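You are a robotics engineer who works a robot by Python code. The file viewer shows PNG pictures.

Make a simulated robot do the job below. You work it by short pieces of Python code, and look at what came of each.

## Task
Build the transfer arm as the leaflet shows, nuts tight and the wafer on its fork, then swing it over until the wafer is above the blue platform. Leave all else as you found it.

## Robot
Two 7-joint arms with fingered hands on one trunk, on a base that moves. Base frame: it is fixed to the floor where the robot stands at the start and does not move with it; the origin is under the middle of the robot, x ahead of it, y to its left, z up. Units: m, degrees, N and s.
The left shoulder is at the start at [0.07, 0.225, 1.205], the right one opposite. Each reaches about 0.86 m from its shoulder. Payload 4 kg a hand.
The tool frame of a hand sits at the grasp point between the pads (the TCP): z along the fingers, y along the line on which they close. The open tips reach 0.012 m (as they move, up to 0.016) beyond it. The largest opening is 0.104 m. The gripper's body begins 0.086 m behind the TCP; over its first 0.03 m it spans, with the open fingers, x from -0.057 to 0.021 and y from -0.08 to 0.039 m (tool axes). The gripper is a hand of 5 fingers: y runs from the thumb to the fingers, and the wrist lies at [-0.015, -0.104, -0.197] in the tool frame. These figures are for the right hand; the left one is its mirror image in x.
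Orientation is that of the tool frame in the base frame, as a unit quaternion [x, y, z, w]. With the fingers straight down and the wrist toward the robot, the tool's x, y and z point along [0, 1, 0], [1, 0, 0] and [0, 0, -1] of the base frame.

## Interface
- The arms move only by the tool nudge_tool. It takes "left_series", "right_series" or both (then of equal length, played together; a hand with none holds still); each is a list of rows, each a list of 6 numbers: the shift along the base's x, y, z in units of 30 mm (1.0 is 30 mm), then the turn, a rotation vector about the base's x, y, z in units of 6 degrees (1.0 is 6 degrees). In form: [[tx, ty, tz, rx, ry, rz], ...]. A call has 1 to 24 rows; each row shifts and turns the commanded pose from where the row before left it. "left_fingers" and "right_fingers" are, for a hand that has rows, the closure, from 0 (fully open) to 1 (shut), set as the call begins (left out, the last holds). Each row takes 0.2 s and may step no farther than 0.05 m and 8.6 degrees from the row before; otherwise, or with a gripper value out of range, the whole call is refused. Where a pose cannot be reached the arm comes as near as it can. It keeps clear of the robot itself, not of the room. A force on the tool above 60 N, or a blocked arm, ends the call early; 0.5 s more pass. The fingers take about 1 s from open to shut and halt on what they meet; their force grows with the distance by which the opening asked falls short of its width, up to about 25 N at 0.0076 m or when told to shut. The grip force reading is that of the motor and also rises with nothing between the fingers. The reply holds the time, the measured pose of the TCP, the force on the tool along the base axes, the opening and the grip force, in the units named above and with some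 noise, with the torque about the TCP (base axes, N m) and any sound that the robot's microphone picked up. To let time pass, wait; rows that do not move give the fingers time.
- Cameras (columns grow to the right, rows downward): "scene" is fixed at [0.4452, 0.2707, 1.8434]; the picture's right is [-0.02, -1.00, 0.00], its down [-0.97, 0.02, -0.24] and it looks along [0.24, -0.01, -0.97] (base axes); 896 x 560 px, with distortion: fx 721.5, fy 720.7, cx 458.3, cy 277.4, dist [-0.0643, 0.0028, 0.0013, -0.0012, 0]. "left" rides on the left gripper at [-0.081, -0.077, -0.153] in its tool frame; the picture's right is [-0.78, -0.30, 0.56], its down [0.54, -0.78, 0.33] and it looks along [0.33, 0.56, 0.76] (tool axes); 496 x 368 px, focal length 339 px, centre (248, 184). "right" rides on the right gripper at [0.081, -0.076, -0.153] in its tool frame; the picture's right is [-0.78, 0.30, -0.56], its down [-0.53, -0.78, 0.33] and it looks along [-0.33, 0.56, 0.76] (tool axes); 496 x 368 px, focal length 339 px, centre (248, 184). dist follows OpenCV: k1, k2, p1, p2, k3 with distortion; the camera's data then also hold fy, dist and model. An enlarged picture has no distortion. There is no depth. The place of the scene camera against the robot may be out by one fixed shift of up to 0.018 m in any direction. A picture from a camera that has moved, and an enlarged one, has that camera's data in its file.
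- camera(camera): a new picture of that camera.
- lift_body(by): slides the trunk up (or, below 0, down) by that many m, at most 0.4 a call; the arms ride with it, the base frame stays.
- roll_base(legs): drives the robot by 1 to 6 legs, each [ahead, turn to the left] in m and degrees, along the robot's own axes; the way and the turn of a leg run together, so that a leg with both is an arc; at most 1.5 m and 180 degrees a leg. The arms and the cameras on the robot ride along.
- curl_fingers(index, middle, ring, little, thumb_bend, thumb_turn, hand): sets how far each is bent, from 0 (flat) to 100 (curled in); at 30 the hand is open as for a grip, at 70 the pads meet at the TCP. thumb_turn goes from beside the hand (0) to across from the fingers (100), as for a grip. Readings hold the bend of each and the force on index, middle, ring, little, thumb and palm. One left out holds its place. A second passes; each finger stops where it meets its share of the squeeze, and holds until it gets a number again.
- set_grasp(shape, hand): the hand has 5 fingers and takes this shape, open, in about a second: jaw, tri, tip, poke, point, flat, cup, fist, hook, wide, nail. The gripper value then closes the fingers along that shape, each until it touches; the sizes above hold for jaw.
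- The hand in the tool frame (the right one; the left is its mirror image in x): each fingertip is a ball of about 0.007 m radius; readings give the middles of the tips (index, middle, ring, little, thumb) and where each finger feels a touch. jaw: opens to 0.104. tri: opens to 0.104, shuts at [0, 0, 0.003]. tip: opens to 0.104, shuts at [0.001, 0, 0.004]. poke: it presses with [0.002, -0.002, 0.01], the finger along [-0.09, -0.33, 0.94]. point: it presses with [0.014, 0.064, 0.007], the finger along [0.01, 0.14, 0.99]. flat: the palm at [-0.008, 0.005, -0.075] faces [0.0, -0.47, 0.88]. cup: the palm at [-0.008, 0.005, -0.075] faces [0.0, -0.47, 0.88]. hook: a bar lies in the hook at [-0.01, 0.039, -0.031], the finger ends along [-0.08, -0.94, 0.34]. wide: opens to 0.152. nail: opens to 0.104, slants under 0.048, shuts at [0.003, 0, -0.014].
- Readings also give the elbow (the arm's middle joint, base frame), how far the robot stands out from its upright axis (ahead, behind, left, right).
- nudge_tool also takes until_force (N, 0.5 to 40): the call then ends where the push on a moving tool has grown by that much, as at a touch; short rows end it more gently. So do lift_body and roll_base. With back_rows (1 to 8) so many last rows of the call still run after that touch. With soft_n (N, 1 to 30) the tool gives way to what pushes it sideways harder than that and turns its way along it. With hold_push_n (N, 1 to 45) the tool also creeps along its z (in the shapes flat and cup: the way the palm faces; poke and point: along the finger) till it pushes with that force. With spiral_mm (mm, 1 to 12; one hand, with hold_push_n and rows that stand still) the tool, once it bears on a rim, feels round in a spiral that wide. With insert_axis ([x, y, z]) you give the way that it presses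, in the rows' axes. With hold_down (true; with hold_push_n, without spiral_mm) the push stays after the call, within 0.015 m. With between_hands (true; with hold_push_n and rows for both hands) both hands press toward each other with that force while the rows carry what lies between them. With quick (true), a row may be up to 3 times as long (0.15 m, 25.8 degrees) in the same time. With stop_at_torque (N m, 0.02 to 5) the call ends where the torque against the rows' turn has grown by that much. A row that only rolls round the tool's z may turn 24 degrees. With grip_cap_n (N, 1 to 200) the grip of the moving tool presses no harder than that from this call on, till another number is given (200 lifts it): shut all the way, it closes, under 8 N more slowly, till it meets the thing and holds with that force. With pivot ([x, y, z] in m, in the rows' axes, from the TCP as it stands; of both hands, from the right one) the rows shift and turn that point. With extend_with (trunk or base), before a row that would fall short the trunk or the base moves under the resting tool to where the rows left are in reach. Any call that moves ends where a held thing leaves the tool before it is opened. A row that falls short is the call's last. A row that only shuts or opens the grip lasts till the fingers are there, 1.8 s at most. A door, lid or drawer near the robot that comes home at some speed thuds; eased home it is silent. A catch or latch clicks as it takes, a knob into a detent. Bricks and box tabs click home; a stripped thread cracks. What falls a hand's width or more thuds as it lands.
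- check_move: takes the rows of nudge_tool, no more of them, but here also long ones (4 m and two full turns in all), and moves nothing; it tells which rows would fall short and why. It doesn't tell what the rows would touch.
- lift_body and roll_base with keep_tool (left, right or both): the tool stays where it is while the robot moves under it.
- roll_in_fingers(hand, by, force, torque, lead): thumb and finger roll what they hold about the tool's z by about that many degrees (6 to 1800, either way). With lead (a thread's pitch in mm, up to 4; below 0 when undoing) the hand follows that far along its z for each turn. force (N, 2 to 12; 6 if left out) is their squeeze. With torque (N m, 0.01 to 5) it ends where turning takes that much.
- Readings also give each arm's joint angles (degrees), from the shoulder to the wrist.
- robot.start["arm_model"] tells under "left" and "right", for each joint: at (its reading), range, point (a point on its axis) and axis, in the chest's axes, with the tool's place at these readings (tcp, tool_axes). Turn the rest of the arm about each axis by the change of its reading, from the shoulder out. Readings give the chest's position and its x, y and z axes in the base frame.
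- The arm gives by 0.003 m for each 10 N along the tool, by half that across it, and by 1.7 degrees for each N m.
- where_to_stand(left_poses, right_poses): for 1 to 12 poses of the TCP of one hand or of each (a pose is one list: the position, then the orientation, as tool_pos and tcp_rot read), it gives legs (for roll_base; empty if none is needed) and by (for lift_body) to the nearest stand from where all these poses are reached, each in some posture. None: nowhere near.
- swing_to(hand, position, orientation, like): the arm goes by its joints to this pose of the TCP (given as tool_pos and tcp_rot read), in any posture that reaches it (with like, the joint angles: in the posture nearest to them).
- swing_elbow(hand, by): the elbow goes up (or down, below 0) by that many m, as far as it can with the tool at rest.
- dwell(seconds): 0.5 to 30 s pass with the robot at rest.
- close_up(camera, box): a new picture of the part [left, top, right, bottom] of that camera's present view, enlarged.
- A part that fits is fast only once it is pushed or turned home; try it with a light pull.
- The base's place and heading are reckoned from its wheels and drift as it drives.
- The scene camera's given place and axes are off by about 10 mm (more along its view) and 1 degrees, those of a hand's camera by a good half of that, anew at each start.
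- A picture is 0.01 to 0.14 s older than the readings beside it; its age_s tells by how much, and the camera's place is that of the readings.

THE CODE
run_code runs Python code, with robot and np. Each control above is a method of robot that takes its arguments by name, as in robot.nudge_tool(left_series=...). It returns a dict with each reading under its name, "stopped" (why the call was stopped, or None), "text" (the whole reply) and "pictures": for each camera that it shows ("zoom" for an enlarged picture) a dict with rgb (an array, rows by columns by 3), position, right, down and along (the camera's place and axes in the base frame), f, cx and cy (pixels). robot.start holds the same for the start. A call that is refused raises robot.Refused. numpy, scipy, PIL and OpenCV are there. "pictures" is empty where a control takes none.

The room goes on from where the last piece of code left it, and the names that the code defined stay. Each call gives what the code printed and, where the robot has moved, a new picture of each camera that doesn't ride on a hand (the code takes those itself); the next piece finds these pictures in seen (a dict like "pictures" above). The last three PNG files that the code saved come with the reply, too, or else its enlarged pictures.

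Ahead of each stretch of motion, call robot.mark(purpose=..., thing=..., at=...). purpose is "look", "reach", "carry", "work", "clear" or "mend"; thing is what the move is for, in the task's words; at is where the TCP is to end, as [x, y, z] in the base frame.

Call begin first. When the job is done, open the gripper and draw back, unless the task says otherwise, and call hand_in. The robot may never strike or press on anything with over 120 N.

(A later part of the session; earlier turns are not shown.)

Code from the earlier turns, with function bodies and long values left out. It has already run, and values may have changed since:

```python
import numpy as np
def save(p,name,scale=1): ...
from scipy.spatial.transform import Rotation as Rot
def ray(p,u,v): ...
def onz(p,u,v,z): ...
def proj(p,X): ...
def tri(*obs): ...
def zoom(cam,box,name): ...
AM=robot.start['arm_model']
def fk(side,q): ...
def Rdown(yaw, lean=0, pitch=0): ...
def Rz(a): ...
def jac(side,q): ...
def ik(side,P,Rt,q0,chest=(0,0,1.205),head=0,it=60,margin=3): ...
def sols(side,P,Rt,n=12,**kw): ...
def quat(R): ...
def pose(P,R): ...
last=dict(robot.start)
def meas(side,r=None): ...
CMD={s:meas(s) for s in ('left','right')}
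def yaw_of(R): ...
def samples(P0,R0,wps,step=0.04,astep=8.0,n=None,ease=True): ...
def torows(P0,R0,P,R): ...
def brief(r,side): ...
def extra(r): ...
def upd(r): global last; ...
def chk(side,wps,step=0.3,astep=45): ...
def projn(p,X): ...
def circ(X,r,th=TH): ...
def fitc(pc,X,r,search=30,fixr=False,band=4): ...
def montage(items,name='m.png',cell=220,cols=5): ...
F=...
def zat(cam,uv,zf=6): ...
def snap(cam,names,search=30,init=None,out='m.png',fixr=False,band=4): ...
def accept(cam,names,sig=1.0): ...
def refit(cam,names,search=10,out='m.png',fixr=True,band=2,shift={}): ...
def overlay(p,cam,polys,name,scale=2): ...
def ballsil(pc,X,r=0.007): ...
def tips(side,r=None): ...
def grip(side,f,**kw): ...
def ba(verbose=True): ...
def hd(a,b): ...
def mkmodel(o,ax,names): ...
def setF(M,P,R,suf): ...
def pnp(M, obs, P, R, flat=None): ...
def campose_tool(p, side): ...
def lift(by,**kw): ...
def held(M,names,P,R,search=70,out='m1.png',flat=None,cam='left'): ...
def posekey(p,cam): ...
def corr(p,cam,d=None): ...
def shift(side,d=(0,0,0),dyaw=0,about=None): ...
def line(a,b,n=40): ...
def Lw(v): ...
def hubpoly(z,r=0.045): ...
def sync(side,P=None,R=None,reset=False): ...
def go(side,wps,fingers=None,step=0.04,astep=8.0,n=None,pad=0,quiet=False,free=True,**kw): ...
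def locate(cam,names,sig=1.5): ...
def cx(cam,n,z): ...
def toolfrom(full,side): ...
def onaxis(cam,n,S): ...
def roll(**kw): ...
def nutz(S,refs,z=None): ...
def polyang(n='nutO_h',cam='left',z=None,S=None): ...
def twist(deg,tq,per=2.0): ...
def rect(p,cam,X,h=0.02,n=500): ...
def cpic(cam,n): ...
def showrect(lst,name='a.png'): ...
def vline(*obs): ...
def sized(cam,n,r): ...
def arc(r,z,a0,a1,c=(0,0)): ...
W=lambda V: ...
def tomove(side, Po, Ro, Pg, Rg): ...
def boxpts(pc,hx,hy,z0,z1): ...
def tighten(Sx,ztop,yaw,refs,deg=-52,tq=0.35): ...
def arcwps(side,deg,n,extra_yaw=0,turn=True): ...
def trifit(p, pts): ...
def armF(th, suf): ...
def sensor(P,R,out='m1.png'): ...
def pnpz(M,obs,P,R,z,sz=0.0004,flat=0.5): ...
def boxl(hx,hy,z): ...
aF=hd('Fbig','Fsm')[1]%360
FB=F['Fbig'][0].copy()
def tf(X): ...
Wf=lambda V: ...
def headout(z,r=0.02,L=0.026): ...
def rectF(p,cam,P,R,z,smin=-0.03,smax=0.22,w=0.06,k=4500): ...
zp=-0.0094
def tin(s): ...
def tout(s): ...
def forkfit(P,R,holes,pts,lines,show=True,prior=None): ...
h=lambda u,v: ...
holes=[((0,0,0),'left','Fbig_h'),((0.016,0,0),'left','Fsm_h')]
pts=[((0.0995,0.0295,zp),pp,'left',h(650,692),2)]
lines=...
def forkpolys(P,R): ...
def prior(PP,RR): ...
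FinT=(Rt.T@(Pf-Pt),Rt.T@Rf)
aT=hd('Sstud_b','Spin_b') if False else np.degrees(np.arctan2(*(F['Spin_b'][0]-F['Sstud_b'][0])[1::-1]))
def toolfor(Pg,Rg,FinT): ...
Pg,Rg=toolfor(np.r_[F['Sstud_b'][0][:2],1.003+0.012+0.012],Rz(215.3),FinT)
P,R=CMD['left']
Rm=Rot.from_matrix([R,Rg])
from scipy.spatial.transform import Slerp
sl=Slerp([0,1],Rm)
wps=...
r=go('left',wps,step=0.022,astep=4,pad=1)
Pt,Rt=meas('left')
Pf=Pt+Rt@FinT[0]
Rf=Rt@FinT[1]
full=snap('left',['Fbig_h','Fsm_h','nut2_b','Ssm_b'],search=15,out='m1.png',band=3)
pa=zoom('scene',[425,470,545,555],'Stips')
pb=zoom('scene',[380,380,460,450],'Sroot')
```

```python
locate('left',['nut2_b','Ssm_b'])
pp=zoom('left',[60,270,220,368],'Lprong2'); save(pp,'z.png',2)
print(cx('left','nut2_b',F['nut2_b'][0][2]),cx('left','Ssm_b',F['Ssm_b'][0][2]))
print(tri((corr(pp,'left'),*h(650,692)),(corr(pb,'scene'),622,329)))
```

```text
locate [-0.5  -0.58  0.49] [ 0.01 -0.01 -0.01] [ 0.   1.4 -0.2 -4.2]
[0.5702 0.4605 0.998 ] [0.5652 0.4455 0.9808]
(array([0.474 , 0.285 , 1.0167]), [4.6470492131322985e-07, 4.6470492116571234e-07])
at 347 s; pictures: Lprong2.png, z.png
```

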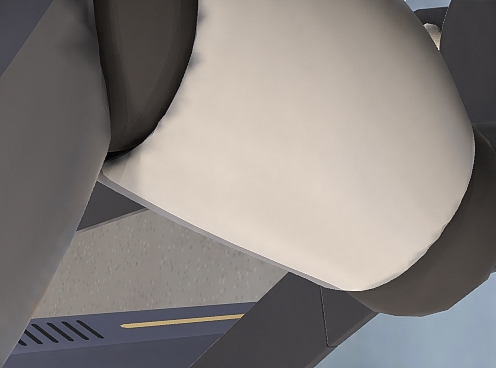

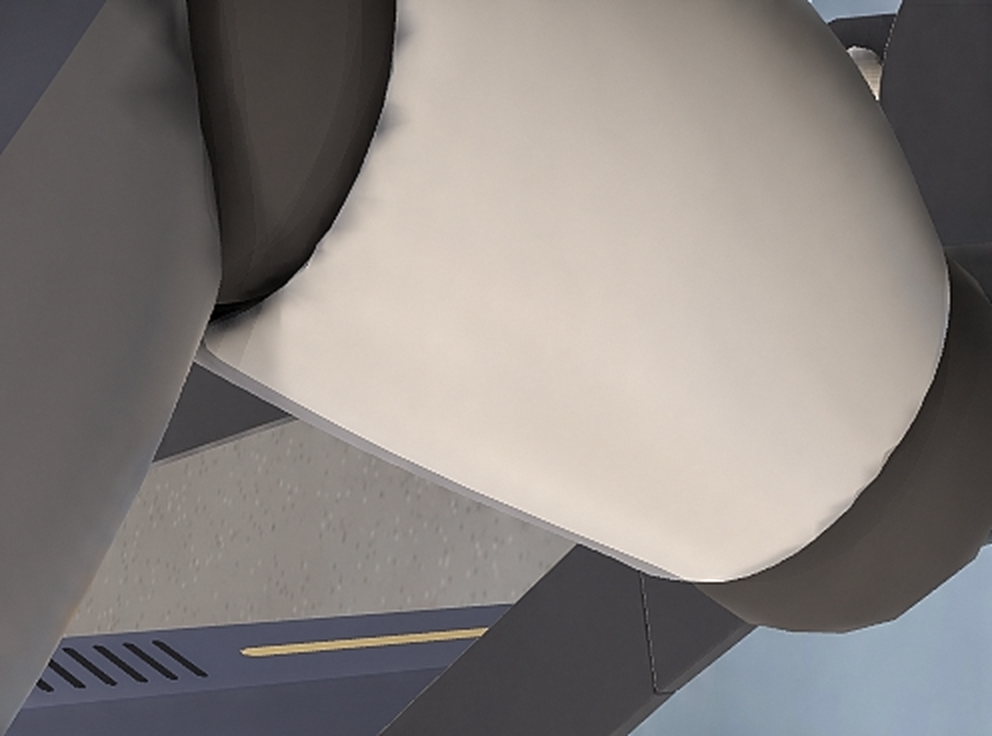

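```python
Pt,Rt=toolfrom(full,'left')
pts=[((0.0995,0.0295,zp),pp,'left',h(656,693),1.5),((0.0995,0.0295,zp),pb,'scene',(622,329),3),((0.1,0.010,zp),pb,'scene',(509,417),4),((0.1,-0.010,zp),pb,'scene',(390,509),4),
     ((0.203,0.04,zp),pa,'scene',(587,145.5),12),((0.203,-0.04,zp),pa,'scene',(191,455),12)]
lines=[((0.1,tin(0.1),zp),(0.2,tin(0.2),zp),pp,'left',[h(579,545),h(377,736)],2),
       ((0.1,-tin(0.1),zp),(0.2,-tin(0.2),zp),pp,'left',[h(288,415),h(155,460)],2)]
Pf,Rf=forkfit(Pf,Rf,holes,pts,lines)
Pf2,Rf2=forkfit(Pf,Rf,holes,pts,lines,prior=prior)
print(Rt.T@(Pf-Pt),Rt.T@(Pf2-Pt),Pt,CMD['left'][0])
for u,v in [(587,145.5),(191,455)]:
    X=onz(corr(pa,'scene'),u,v,(Pf+Rf@[0.2,0,zp])[2]); print(Rf.T@(X-Pf))
overlay(full,'left',forkpolys(Pf,Rf)+[circ(F['Sstud_b'][0],0.003)],'a.png',2)
```

```text
fork P [0.5382 0.3669 1.0253] ypr [-144.56   -0.03   -0.18] res [ 0.5  0.3 -0.7  0.3  0.7 -1.1 -0.5 -0.5 -0.1  0.1  0.1 -0.5 -0.1  0.2
  0.7 -0.1 -1.5 -1.8  1.1  1.8  0.   0.  -0.1] sd [0.33 0.11 0.47] [1.06 1.32 0.28]
fork P [0.5382 0.3669 1.0253] ypr [-144.57   -0.02   -0.18] res [ 0.5  0.3 -0.7  0.3  0.7 -1.1 -0.5 -0.5 -0.1  0.   0.1 -0.6 -0.1  0.2
  0.7 -0.1 -1.5 -1.8  1.1  1.8  0.  -0.   0.   0.1] sd [0.3  0.11 0.42] [1.05 1.32 0.28]
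[-0.0145 -0.0017  0.0006] [-0.0146 -0.0017  0.0006] [0.5255 0.3598 1.027 ] [0.5242 0.3597 1.0279]
[ 0.2029  0.0404 -0.0093]
[ 0.2024 -0.0412 -0.0095]
at 347 s; pictures: a.png
```

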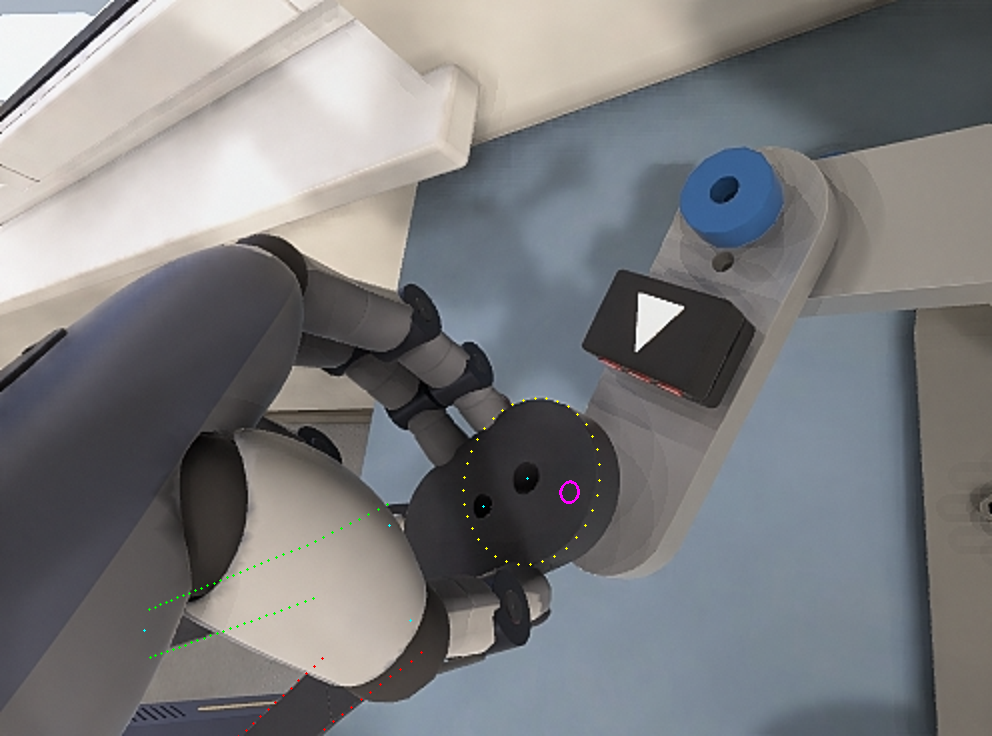

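```python
P,R=CMD['left']
d=np.r_[F['Sstud_b'][0][:2]-Pf[:2],0]; print(d)
FinT=(Rt.T@(Pf-Pt),Rt.T@Rf)
r=go('left',[(P+d+[0,0,-0.006],R),(P+d+[0,0,-0.0345],R)],step=0.004,until_force=3.5,free=False)
Pt,Rt=meas('left'); Pf=Pt+Rt@FinT[0]; Rf=Rt@FinT[1]; print(Pf)
F['Fbig_h'][0]=Pf; F['Fsm_h'][0]=Pf+Rf@[0.016,0,0]
full=snap('left',['Fbig_h','Fsm_h','Sstud_b','nut2_b','Ssm_b'],search=15,out='m1.png',band=3); save(full,'b.png',2)
```

```text
[-0.0007 -0.0003  0.    ]
t=349.8 stop=stopped in row 10 (left hand): the force on the tool changed by as much as was asked; the commanded pose now lies on the row's line, as far along as the tool got left P=[0.5242 0.3589 0.9946] yaw=125.8 tilt=4.5 F=[-0.3, -0.6, 0.6] M=[0.09, 0.0, -0.01] gap=0.0303 gf=24.7 ff=[13.3, 11.8, 0.1, 0.0, 25.0, 0.1]
   q=[78.9, 40.1, -100.2, 72.4, 77.9, -106.3, 158.1] elbow=[0.3284, 0.424, 1.2972] chest=[0.0007, 0.0002, 1.351]
   touch [[-0.0091, 0.0202, 0.0049], [0.009, 0.0195, 0.0036], None, None, [-0.0011, -0.0235, 0.0027]]
[0.5369 0.366  0.9929]
at 350 s; pictures: scene, m1.png, b.png
```

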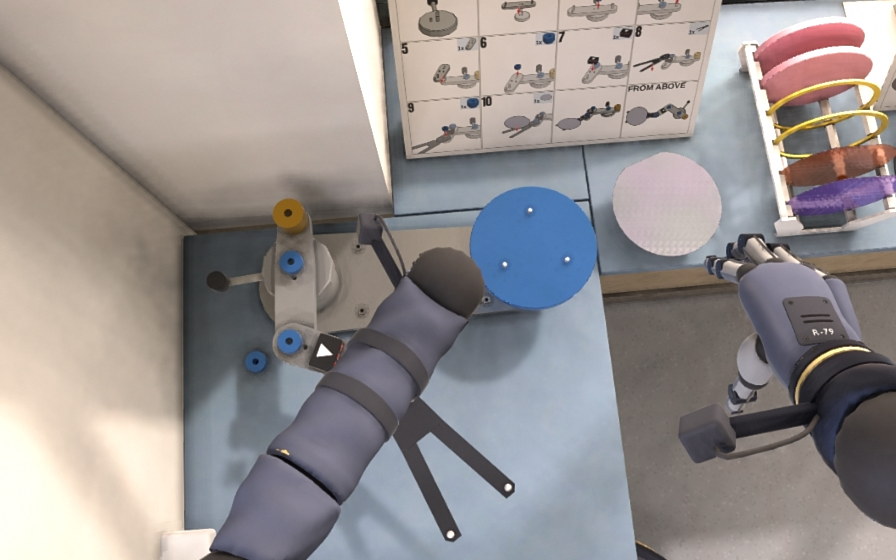

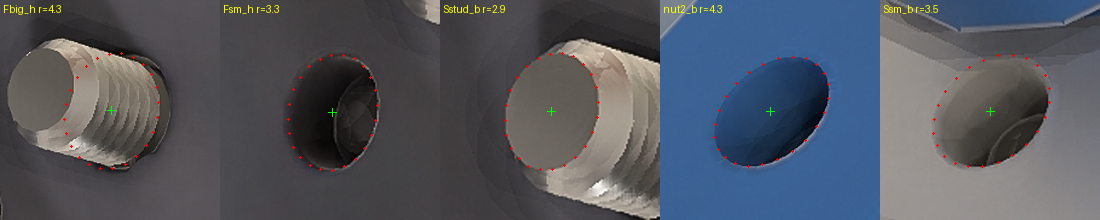

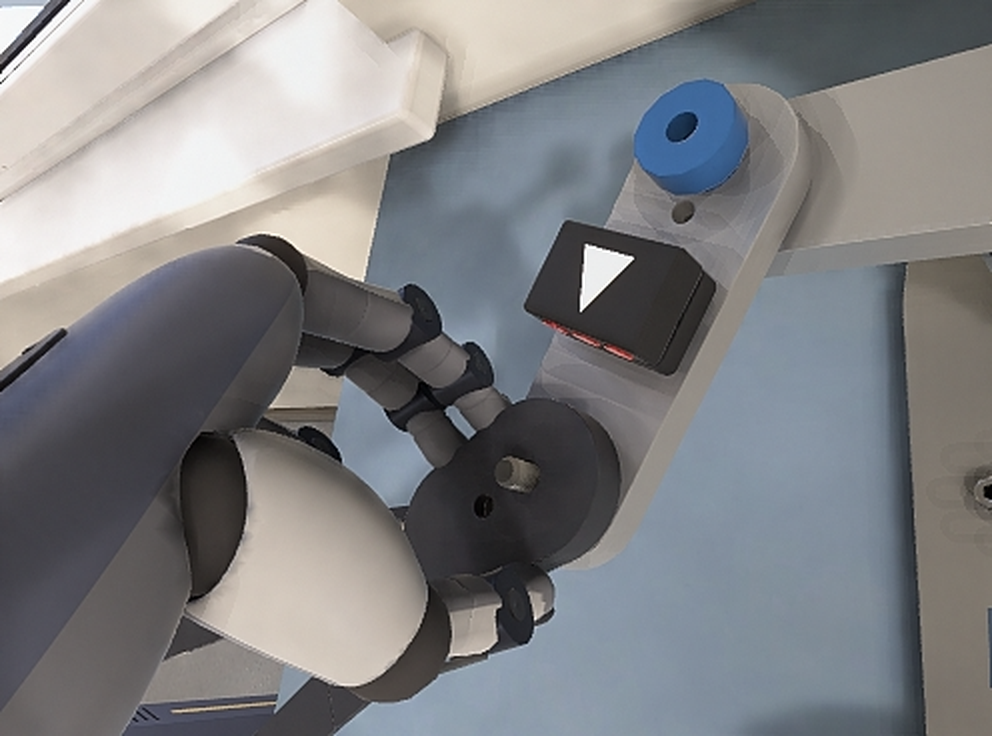

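```python
locate('left',['nut2_b','Sstud_b'])
print(cx('left','Sstud_b',1.003),cx('left','nut2_b',0.998))
print(onaxis('left','Fsm_h',F['Sstud_b'][0][:2]+0.016*np.array([np.cos(np.radians(215.4)),np.sin(np.radians(215.4))])))
pa=zoom('scene',[425,470,545,555],'Stips'); 
print(toolfrom(full,'left')[0], toolfrom(full,'left')[0]+toolfrom(full,'left')[1]@FinT[0])
```

```text
locate [-0.26 -0.1   0.53] [ 0.   -0.    0.06] [ 1.1  0.7 -1.2 -0.7]
[0.5377 0.3665 1.003 ] [0.5701 0.4605 0.998 ]
Traceback (most recent call last):
  File "code118", line 3, in <module>
    print(onaxis('left','Fsm_h',F['Sstud_b'][0][:2]+0.016*np.array([np.cos(np.radians(215.4)),np.sin(np.radians(215.4))])))
          ~~~~~~^^^^^^^^^^^^^^^^^^^^^^^^^^^^^^^^^^^^^^^^^^^^^^^^^^^^^^^^^^^^^^^^^^^^^^^^^^^^^^^^^^^^^^^^^^^^^^^^^^^^^^^^^^
  File "code54", line 7, in onaxis
    c=CAND[(cam,n)]; o,d=ray(corr(c['p'],cam),*c['uv']); t=((S-o)[:2]@d[:2])/(d[:2]@d[:2]); X=o+t*d; return X[2],1000*np.linalg.norm((X-S)[:2])
                                                             ~^~
ValueError: operands could not be broadcast together with shapes (2,) (3,)
at 350 s; pictures: none, as the robot has not moved
```

```python
print(onaxis('left','Fsm_h',F['Sstud_b'][0]+0.016*np.array([np.cos(np.radians(215.4)),np.sin(np.radians(215.4)),0])))
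print(toolfrom(full,'left')[0], toolfrom(full,'left')[0]+toolfrom(full,'left')[1]@FinT[0])
p=zoom('left',[230,190,330,300],'Lseat')
```

```text
(np.float64(0.9924509511282033), np.float64(0.06585979174203162))
[0.5243 0.3595 0.9942] [0.5371 0.3665 0.9925]
at 350 s; pictures: Lseat.png
```

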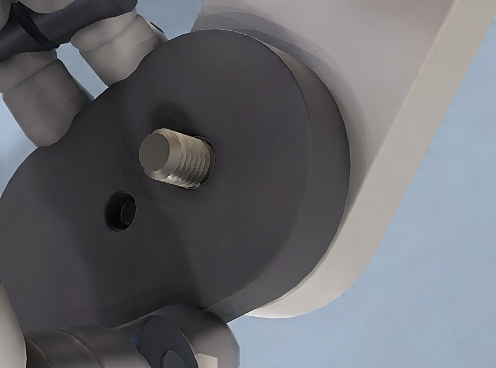

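```python
robot.mark(purpose='clear',thing='fork',at=[0.524,0.37,1.045])
P,R=CMD['left']
r=upd(robot.nudge_tool(left_series=[[0.]*6]*3,left_fingers=0.42)); brief(r,'left'); extra(r)
r=go('left',[(P+[0,0,0.02],R),(P+[0.0,0.012,0.055],Rdown(112))],step=0.02,astep=7)
nA=F['nutA'][0]
wps=[(np.array([0.53,0.43,1.06]),Rdown(55)),(np.array([0.555,0.515,1.03]),Rdown(8)),(np.r_[nA[:2],0.97],Rdown(0)),(np.r_[nA[:2],0.872],Rdown(0))]
chk('left',wps)
full=snap('left',['Sstud_b','nut2_b'],search=15,out='m1.png',band=3); save(full,'b.png',2)
```

```text
t=351.6 stop=None left P=[0.5243 0.3589 0.9942] yaw=125.8 tilt=4.8 F=[0.1, 0.9, -0.4] M=[0.0, 0.01, -0.01] gap=0.0627 gf=0.0 ff=[0.0, 0.1, 0.0, 0.0, 0.1, 0.1]
   q=[78.8, 40.1, -100.2, 72.4, 78.0, -106.3, 158.0] elbow=[0.3298, 0.4224, 1.2958] chest=[0.0008, 0.0003, 1.351]
t=353.0 stop=None left P=[0.5231 0.3707 1.0512] yaw=112.1 tilt=0.1 F=[-0.8, 0.2, 0.2] M=[0.01, -0.01, -0.01] gap=0.0627 gf=0.1 ff=[0.1, 0.1, 0.1, 0.0, 0.1, 0.0]
   q=[86.2, 47.1, -100.8, 87.9, 71.3, -109.4, 152.5] elbow=[0.3068, 0.4525, 1.3232] chest=[-0.0002, 0.0003, 1.3414]
6 rows: every row is in reach
left fingertips at the last pose, as now bent (base frame): [[0.602, 0.525, 0.867], [0.602, 0.543, 0.867], [0.558, 0.559, 0.926], [0.556, 0.57, 0.933], [0.526, 0.535, 0.868]]
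at 353 s; pictures: scene, m1.png, b.png
```

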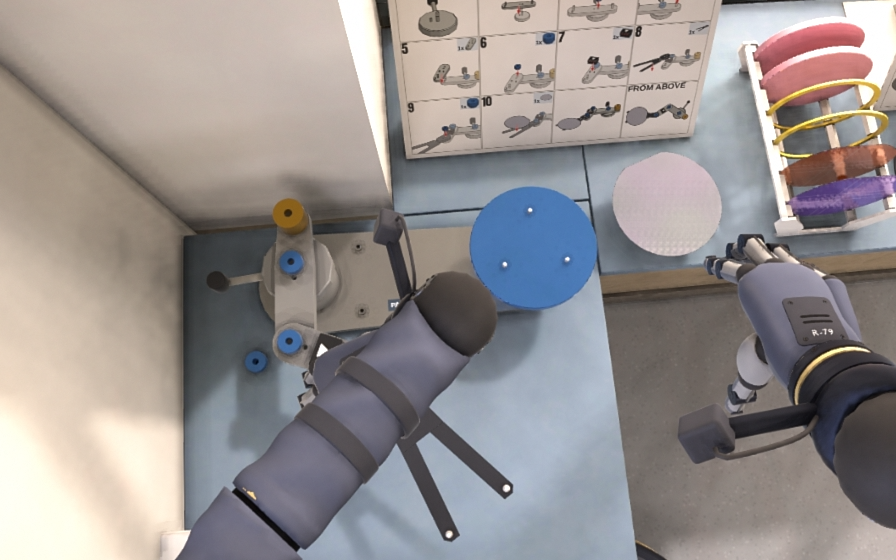

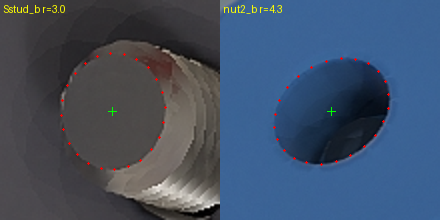

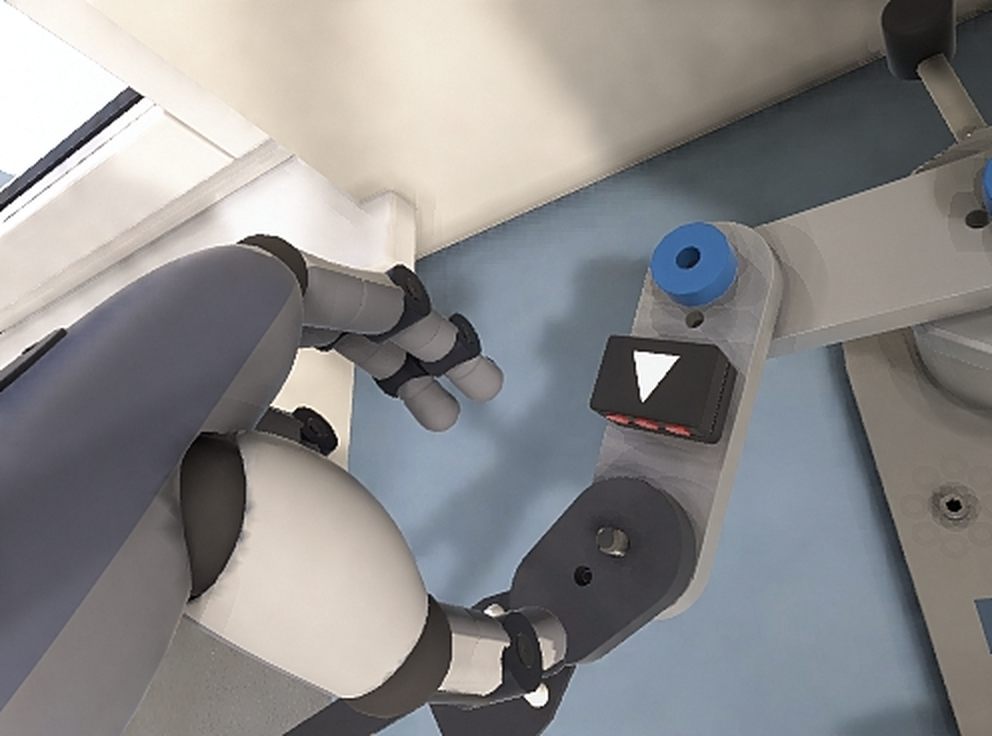

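```python
robot.mark(purpose='reach',thing='nut',at=[0.564,0.5334,0.872])
r=upd(robot.set_grasp(shape='tip',hand='left')); brief(r,'left')
wps=[(np.array([0.535,0.44,1.06]),Rdown(55)),(np.array([0.558,0.515,1.035]),Rdown(10))]
r=go('left',wps,fingers=0.6,step=0.03,astep=8.3)
if r['left_elbow'][1]<0.52 and not r['stopped']:
    r=go('left',[(np.r_[nA[:2],0.99],Rdown(0)),(np.r_[nA[:2],0.915],Rdown(0))],step=0.025,astep=6,pad=1)
full=snap('left',['nutA'],search=20,out='m1.png',band=3); save(full,'b.png',2)
print(cx('left','nutA',0.8732),toolfrom(full,'left')[0],meas('left')[0],r['left_fingertips'])
```

```text
t=353.9 stop=None left P=[0.5234 0.3707 1.0509] yaw=112.1 tilt=0.1 F=[-0.5, -0.7, 0.3] M=[0.0, 0.0, -0.01] gap=0.1008 gf=0.2 ff=[0.1, 0.1, 0.0, 0.0, 0.0, 0.0]
   q=[86.2, 47.0, -100.8, 87.8, 71.4, -109.5, 152.6] elbow=[0.3099, 0.4553, 1.3236] chest=[0.0001, 0.0004, 1.3414]
t=357.1 stop=None left P=[0.5587 0.5169 1.0328] yaw=9.6 tilt=0.0 F=[0.5, 1.3, 0.0] M=[-0.04, -0.05, -0.05] gap=0.0405 gf=0.0 ff=[0.0, 0.0, 0.0, 0.0, 0.1, 0.0]
   q=[84.9, 77.0, -105.3, 86.5, 70.2, -35.9, 31.8] elbow=[0.1574, 0.5429, 1.3395] chest=[0.0009, -0.0004, 1.3516]
[0.5639 0.533  0.8732] [0.5596 0.5157 1.0309] [0.5587 0.5169 1.0328] [[0.0005, 0.0283, 0.0045], [0.0088, -0.0041, -0.0473], [0.0254, -0.0068, -0.0549], [0.0356, -0.0072, -0.0622], [-0.0005, -0.029, 0.0027]]
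at 357 s; pictures: scene, m1.png, b.png
```

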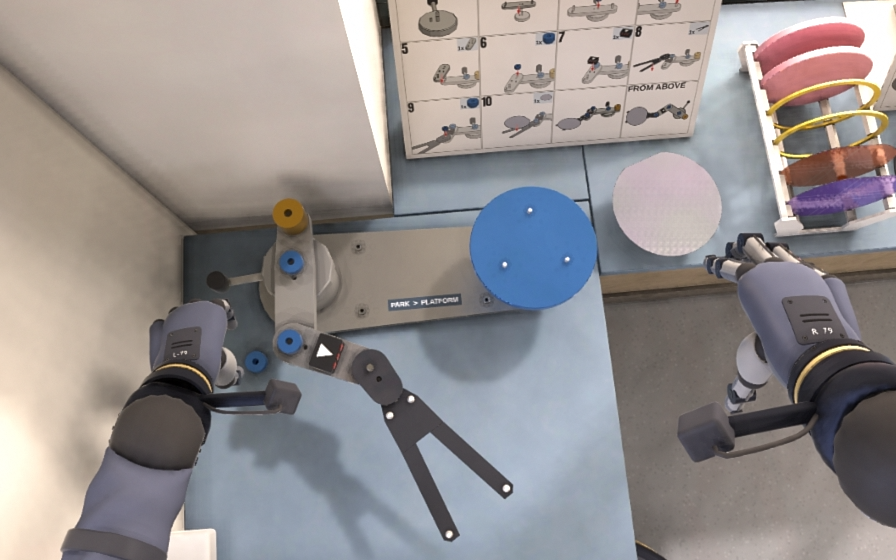

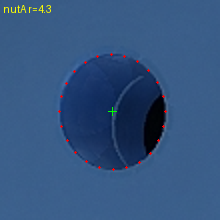

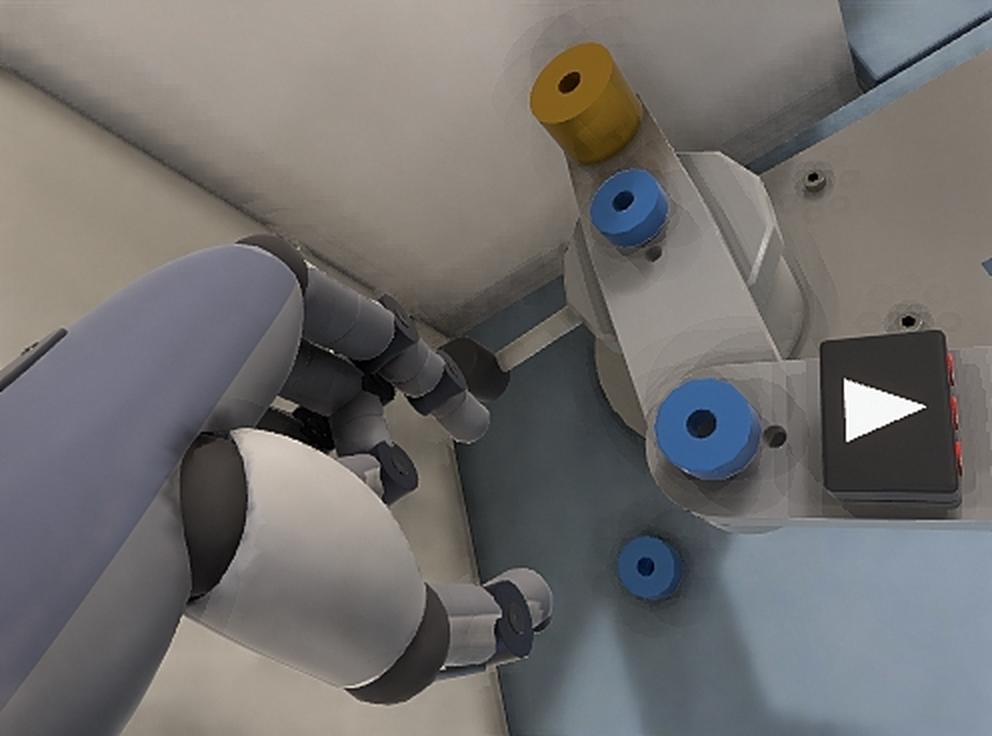

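```python
def track(side,q,wps,chest,head=0,P0=None,R0=None,pr=3):
    if P0 is None: P0,R0=CMD[side]
    Ps,Rs=samples(P0,R0,wps,0.02,6,None); out=[]
    for i,(P,R) in enumerate(zip(Ps,Rs)):
        q,e,pts=ik(side,P,R,q,chest=chest,head=head); out.append((q,e,pts))
        if i%pr==0 or i==len(Ps)-1: print(i,P.round(3),'q',q.round(0),'e %.4f'%e,'elbow',pts[3].round(3),'wrist',pts[5].round(3))
    return out
print(AM['left']['range'],AM['right']['range'])
o=track('left',np.array(last['left_joint angles']),[(np.r_[nA[:2],0.99],Rdown(10)),(np.r_[nA[:2],0.872],Rdown(10))],(0,0,1.35),pr=2)
print({k:last[k] for k in last if 'stands' in k or 'out' in k})
```

```text
[[-66.0, 170.0], [-23.0, 147.0], [-147.0, 147.0], [2.0, 144.0], [-164.0, 164.0], [-115.0, 115.0], [-172.0, 172.0]] [[-66.0, 170.0], [-23.0, 147.0], [-147.0, 147.0], [2.0, 144.0], [-164.0, 164.0], [-115.0, 115.0], [-172.0, 172.0]]
0 [0.56  0.52  1.026] q [  84.   76. -106.   85.   71.  -35.   31.] e 0.0002 elbow [0.166 0.541 1.335] wrist [0.454 0.517 1.223]
2 [0.564 0.533 0.992] q [  80.   73. -107.   79.   73.  -29.   29.] e 0.0000 elbow [0.18  0.536 1.326] wrist [0.459 0.53  1.189]
4 [0.564 0.533 0.956] q [  76.   71. -109.   75.   73.  -24.   31.] e 0.0000 elbow [0.193 0.53  1.314] wrist [0.459 0.53  1.153]
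6 [0.564 0.533 0.919] q [  72.   67. -110.   70.   72.  -19.   33.] e 0.0000 elbow [0.207 0.521 1.299] wrist [0.459 0.53  1.117]
8 [0.564 0.533 0.882] q [  68.   63. -111.   64.   74.  -14.   33.] e 0.0001 elbow [0.222 0.51  1.28 ] wrist [0.459 0.53  1.079]
9 [0.564 0.533 0.872] q [  66.   62. -111.   62.   75.  -13.   32.] e 0.0000 elbow [0.226 0.506 1.274] wrist [0.459 0.53  1.069]
{"left joints allow a turn about the tool's z of": [10.0, -150.0], 'stands out': [0.61, 0.27, 0.602, 0.327]}
at 357 s; pictures: none, as the robot has not moved
```

```python
r=go('left',[(np.r_[nA[:2],0.995],Rdown(8)),(np.r_[nA[:2],0.905],Rdown(8))],step=0.022,astep=6,pad=1)
full=snap('left',['nutA'],search=20,out='m1.png',band=3); save(full,'b.png',2)
print(cx('left','nutA',0.8732),toolfrom(full,'left')[0],meas('left')[0],r['left_fingertips'],r['stands out'])
```

```text
t=359.3 stop=None left P=[0.5643 0.5328 0.9042] yaw=7.9 tilt=0.1 F=[0.5, -0.5, -0.7] M=[0.02, -0.03, 0.01] gap=0.0405 gf=0.1 ff=[0.1, 0.0, 0.1, 0.1, 0.0, 0.1]
   q=[70.1, 65.9, -108.8, 68.0, 78.1, -17.0, 25.3] elbow=[0.2108, 0.5196, 1.2872] chest=[0.0003, 0.0008, 1.3458]
[0.5639 0.5327 0.8732] [0.5662 0.5315 0.9029] [0.5643 0.5328 0.9042] [[0.0005, 0.0283, 0.0045], [0.0088, -0.0041, -0.0473], [0.0254, -0.0068, -0.0549], [0.0356, -0.0072, -0.0622], [-0.0005, -0.029, 0.0027]] [0.617, 0.27, 0.598, 0.326]
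at 359 s; pictures: scene, m1.png, b.png
```

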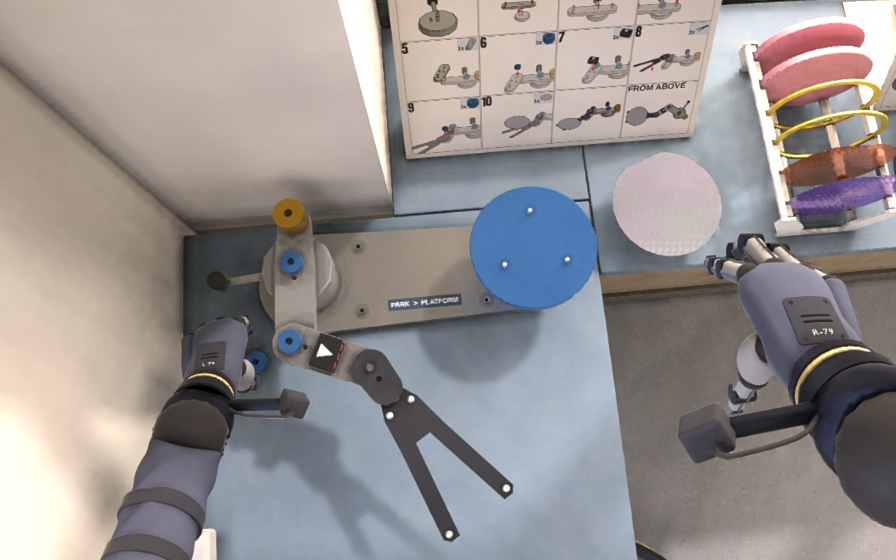

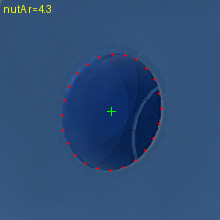

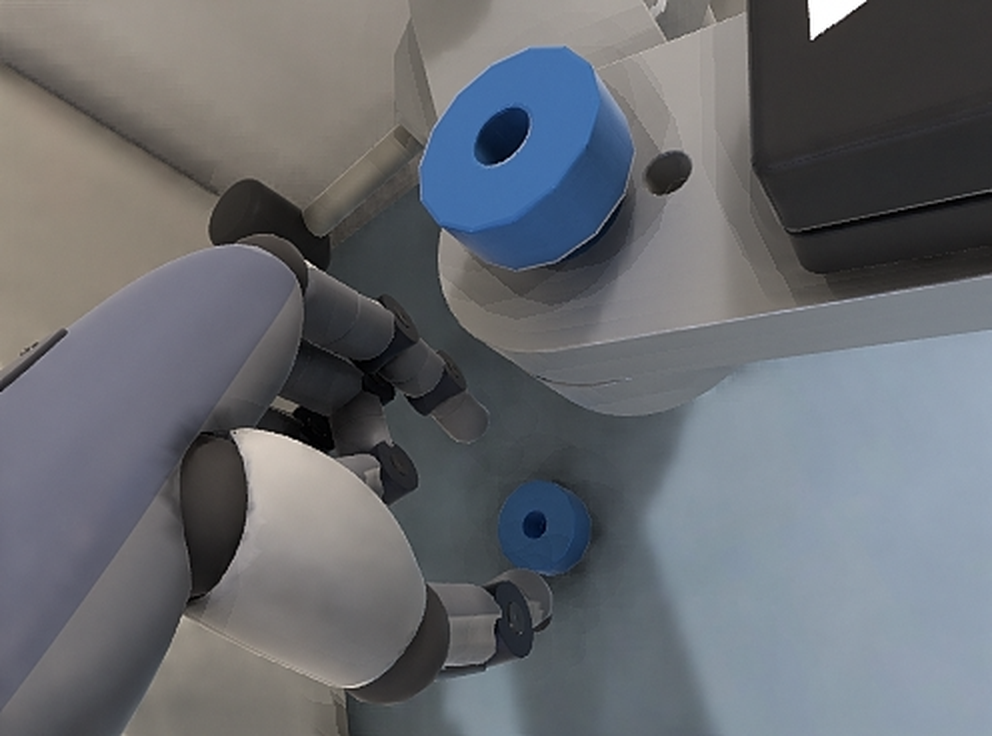

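```python
full=snap('left',['nutA','nut2_b'],search=20,out='m1.png',band=3); locate('left',['nutA','nut2_b'])
Pt,Rt=toolfrom(full,'left'); print(cx('left','nutA',0.8732),cx('left','nut2_b',0.998),Pt,CMD['left'][0])
```

```text
locate [-0.82 -0.17 -1.26] [-0.01  0.02 -0.01] [ 0.5  0.2 -0.3 -0.1]
[0.564  0.5335 0.8732] [0.5702 0.4603 0.998 ] [0.5658 0.5315 0.9043] [0.5641 0.5332 0.9047]
at 359 s; pictures: m1.png
```

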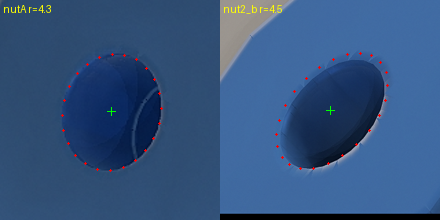

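```python
P,R=CMD['left']; d=np.r_[nA[:2]-Pt[:2],0]
r=go('left',[(np.r_[(P+d)[:2],0.888],R),(np.r_[(P+d)[:2],0.8725],R)],step=0.009,until_force=3,free=False)
full=snap('left',['nutA'],search=20,out='m1.png',band=3); save(full,'b.png',2)
Pt,Rt=toolfrom(full,'left'); print(Rt.T@(cx('left','nutA',0.8732)-Pt),Pt)
```

```text
t=361.0 stop=None left P=[0.5615 0.5354 0.8724] yaw=7.9 tilt=0.1 F=[0.1, -0.2, -0.7] M=[0.01, 0.01, 0.0] gap=0.0405 gf=0.1 ff=[0.1, 0.1, 0.1, 0.0, 0.1, 0.0]
   q=[65.6, 62.7, -108.5, 62.7, 82.6, -13.0, 21.4] elbow=[0.2226, 0.5097, 1.2695] chest=[0.0005, 0.001, 1.3458]
[-0.0014 -0.0003 -0.0021] [0.5632 0.5342 0.8711]
at 361 s; pictures: scene, m1.png, b.png
```

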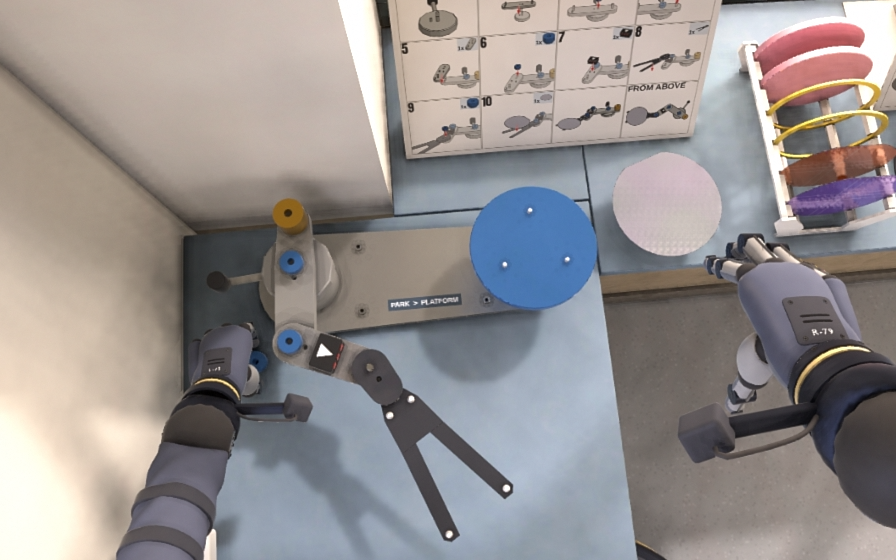

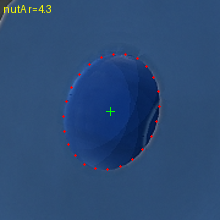

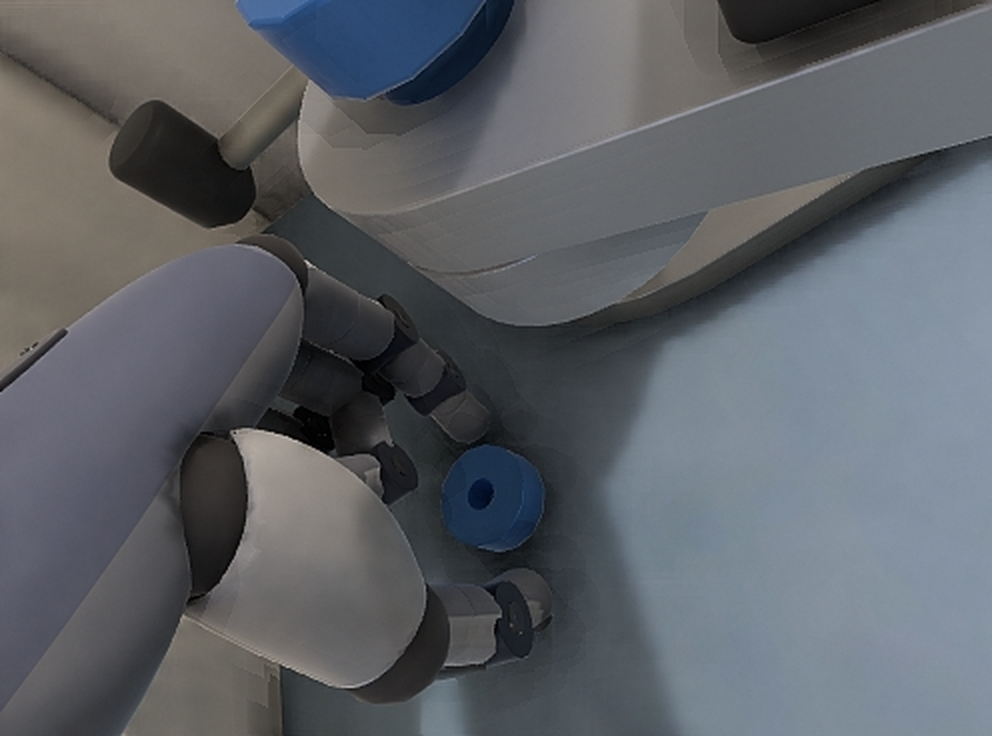

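```python
r=grip('left',1.0,grip_cap_n=10); print(r.get('left_touch'))
robot.mark(purpose='carry',thing='nut',at=[0.5375,0.3666,1.013])
P,R=CMD['left']
r=go('left',[(P+[0,0,0.015],R)],step=0.008,quiet=True,free=False) if False else None
rows=[[0,0,d/0.03,0,0,0] for d in (0.006,0.012,0.02)]
r=upd(robot.nudge_tool(left_series=rows)); CMD['left']=(P+[0,0,0.038],R); sync('left'); brief(r,'left'); print(r['left_fingertips'],r.get('left_touch'))
Pt,Rt=meas('left'); F['nut_h'][0]=Pt+[0,0,0.001]; F['nutO_h'][0]=F['nut_h'][0].copy()
full=snap('left',['nut_h','nutO_h'],search=25,out='m1.png',band=3); save(full,'b.png',2)
Pt,Rt=toolfrom(full,'left'); print(Rt.T@(cx('left','nut_h',Pt[2]+0.001)-Pt),Rt.T@(cx('left','nutO_h',Pt[2]+0.001)-Pt))
```

```text
t=362.5 stop=None left P=[0.5615 0.5358 0.8726] yaw=8.0 tilt=0.0 F=[0.4, -0.2, 0.6] M=[-0.02, 0.0, -0.03] gap=0.0238 gf=10.2 ff=[9.2, 0.0, 0.1, 0.0, 9.1, 0.0]
   q=[65.6, 62.7, -108.5, 62.7, 82.5, -12.9, 21.6] elbow=[0.2218, 0.5109, 1.2685] chest=[0.0004, 0.0009, 1.3458]
   tips [[0.0005, 0.0164, 0.0038], [0.0079, -0.0035, -0.0519], [0.0234, -0.0066, -0.0599], [0.036, -0.0072, -0.0668], [0.0005, -0.0215, 0.0029]]
[[-0.0011, 0.0119, 0.0042], None, None, None, [-0.0011, -0.0151, 0.0023]]
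t=363.6 stop=None left P=[0.5625 0.535  0.9115] yaw=8.0 tilt=0.0 F=[0.4, 0.7, -0.3] M=[0.02, 0.01, 0.02] gap=0.0234 gf=10.1 ff=[9.0, 0.0, 0.0, 0.0, 9.0, 0.0]
   q=[69.8, 67.1, -106.9, 69.2, 77.5, -18.3, 24.7] elbow=[0.2026, 0.5232, 1.2904] chest=[0.0001, 0.0009, 1.3458]
[[0.0005, 0.0164, 0.0038], [0.0082, -0.0023, -0.0598], [0.0249, -0.0051, -0.0652], [0.0369, -0.0059, -0.0702], [-0.0006, -0.0203, 0.0034]] [[-0.0008, 0.012, 0.0043], None, None, None, [0.0, -0.0153, 0.0026]]
[-0.0016 -0.0014 -0.001 ] [-0.0018 -0.0013 -0.001 ]
at 364 s; pictures: scene, m1.png, b.png
```

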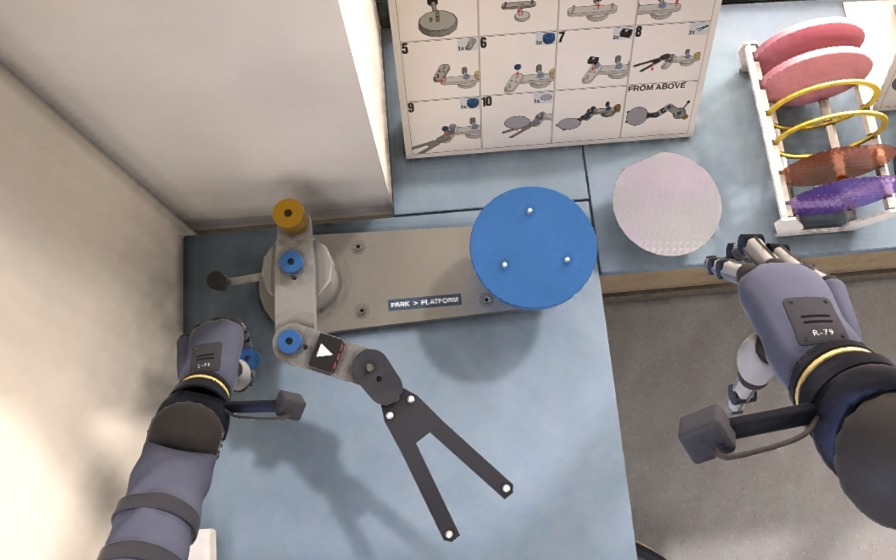

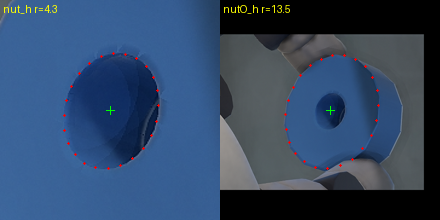

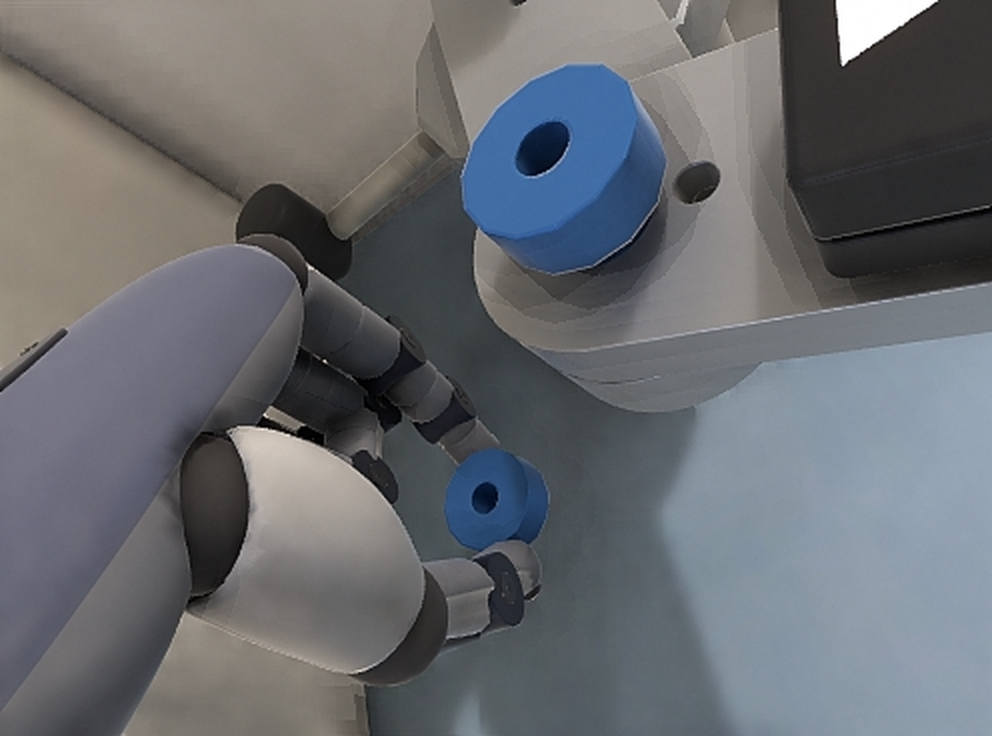

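```python
NinT=np.array([-0.0016,-0.0014,-0.001]); St=F['Sstud_b'][0]
P,R=CMD['left']; Rg=Rdown(65); Pg=np.r_[St[:2],1.003+0.017+0.008]-Rg@NinT
wps=[(np.r_[P[:2]+[-0.006,-0.004],0.995],Rdown(12)),(np.array([0.54,0.505,1.032]),Rdown(22)),(np.array([0.53,0.43,1.042]),Rdown(48)),(Pg+[0,0.01,0.008],Rdown(63)),(Pg,Rg)]
r=go('left',wps,step=0.028,astep=8,pad=1)
Pt,Rt=meas('left'); F['nut_h'][0]=Pt+Rt@NinT; F['nutO_h'][0]=F['nut_h'][0].copy()
full=snap('left',['nut_h','nutO_h','Sstud_b','nut2_b','nut1','Ssm_b'],search=20,out='m1.png',band=3); save(full,'b.png',2)
```

```text
t=366.7 stop=None left P=[0.5356 0.3689 1.0271] yaw=64.9 tilt=0.4 F=[0.6, -0.1, -0.7] M=[0.02, -0.01, 0.03] gap=0.0234 gf=10.3 ff=[8.9, 0.0, 0.0, 0.1, 8.9, 0.0]
   q=[83.8, 56.4, -102.2, 103.4, 49.1, -90.8, 117.9] elbow=[0.2684, 0.4845, 1.3118] chest=[0.0007, 0.0, 1.3379]
   touch [[-0.0004, 0.0126, 0.0044], None, None, None, [-0.0011, -0.0148, 0.0026]]
at 367 s; pictures: scene, m1.png, b.png
```

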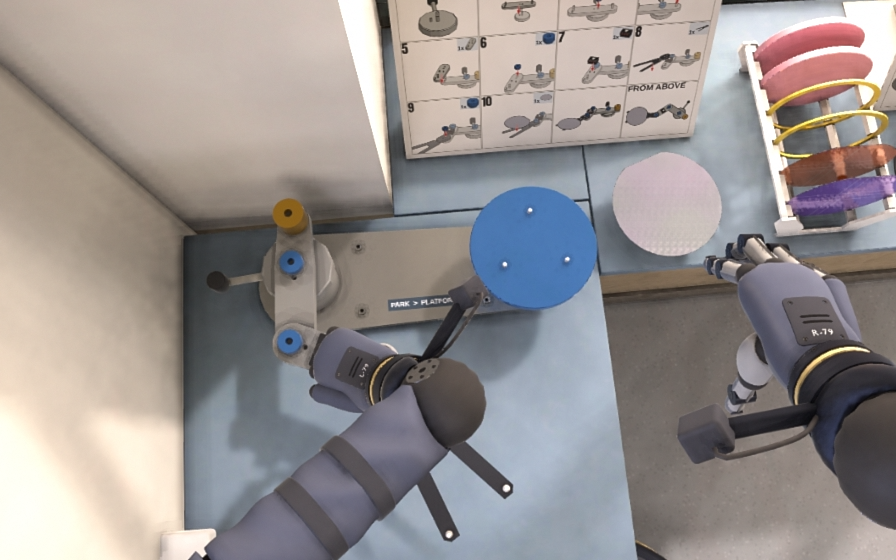

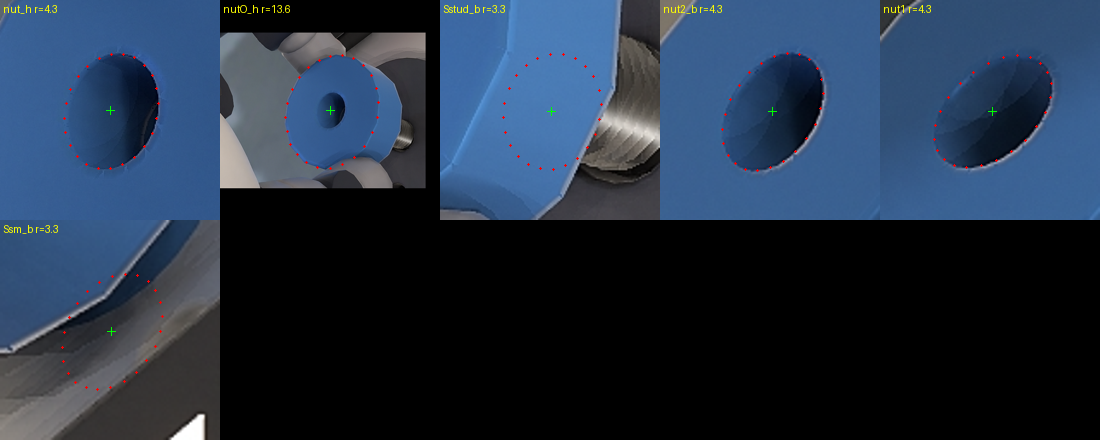

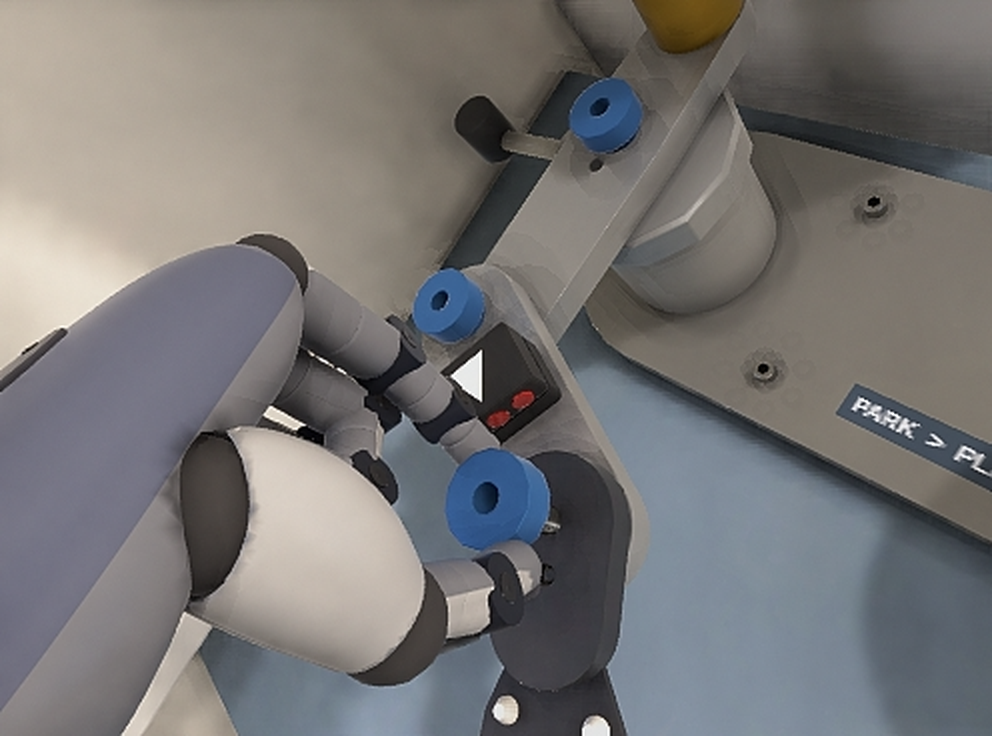

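```python
full=snap('left',['nut_h','nutO_h','nut2_b','nut1','bolt1','bolt2'],search=14,out='m1.png',band=3)
locate('left',['nut2_b','nut1','bolt1','bolt2'])
Pt,Rt=toolfrom(full,'left'); zt=(Pt+Rt@NinT)[2]
Xn=cx('left','nut_h',zt); print(Pt,Xn,cx('left','nutO_h',zt),St, cx('left','nut2_b',0.998))
p=zat('left',proj(corr(full,'left'),np.r_[St[:2],0.998]),6); overlay(p,'left',[circ(np.r_[St[:2],0.9927],0.0043),circ(np.r_[St[:2],0.9927],0.004),circ(St,0.003)],'a.png',2)
```

```text
locate [-0.57 -0.22 -0.51] [ 0.   -0.01  0.01] [ 0.2 -0.1 -0.7 -0.9  0.1  0.6  0.1  0.2]
[0.5367 0.3682 1.0271] [0.5374 0.3664 1.0281] [0.5379 0.366  1.0281] [0.5375 0.3666 1.003 ] [0.5702 0.4604 0.998 ]
at 367 s; pictures: m1.png, a.png
```

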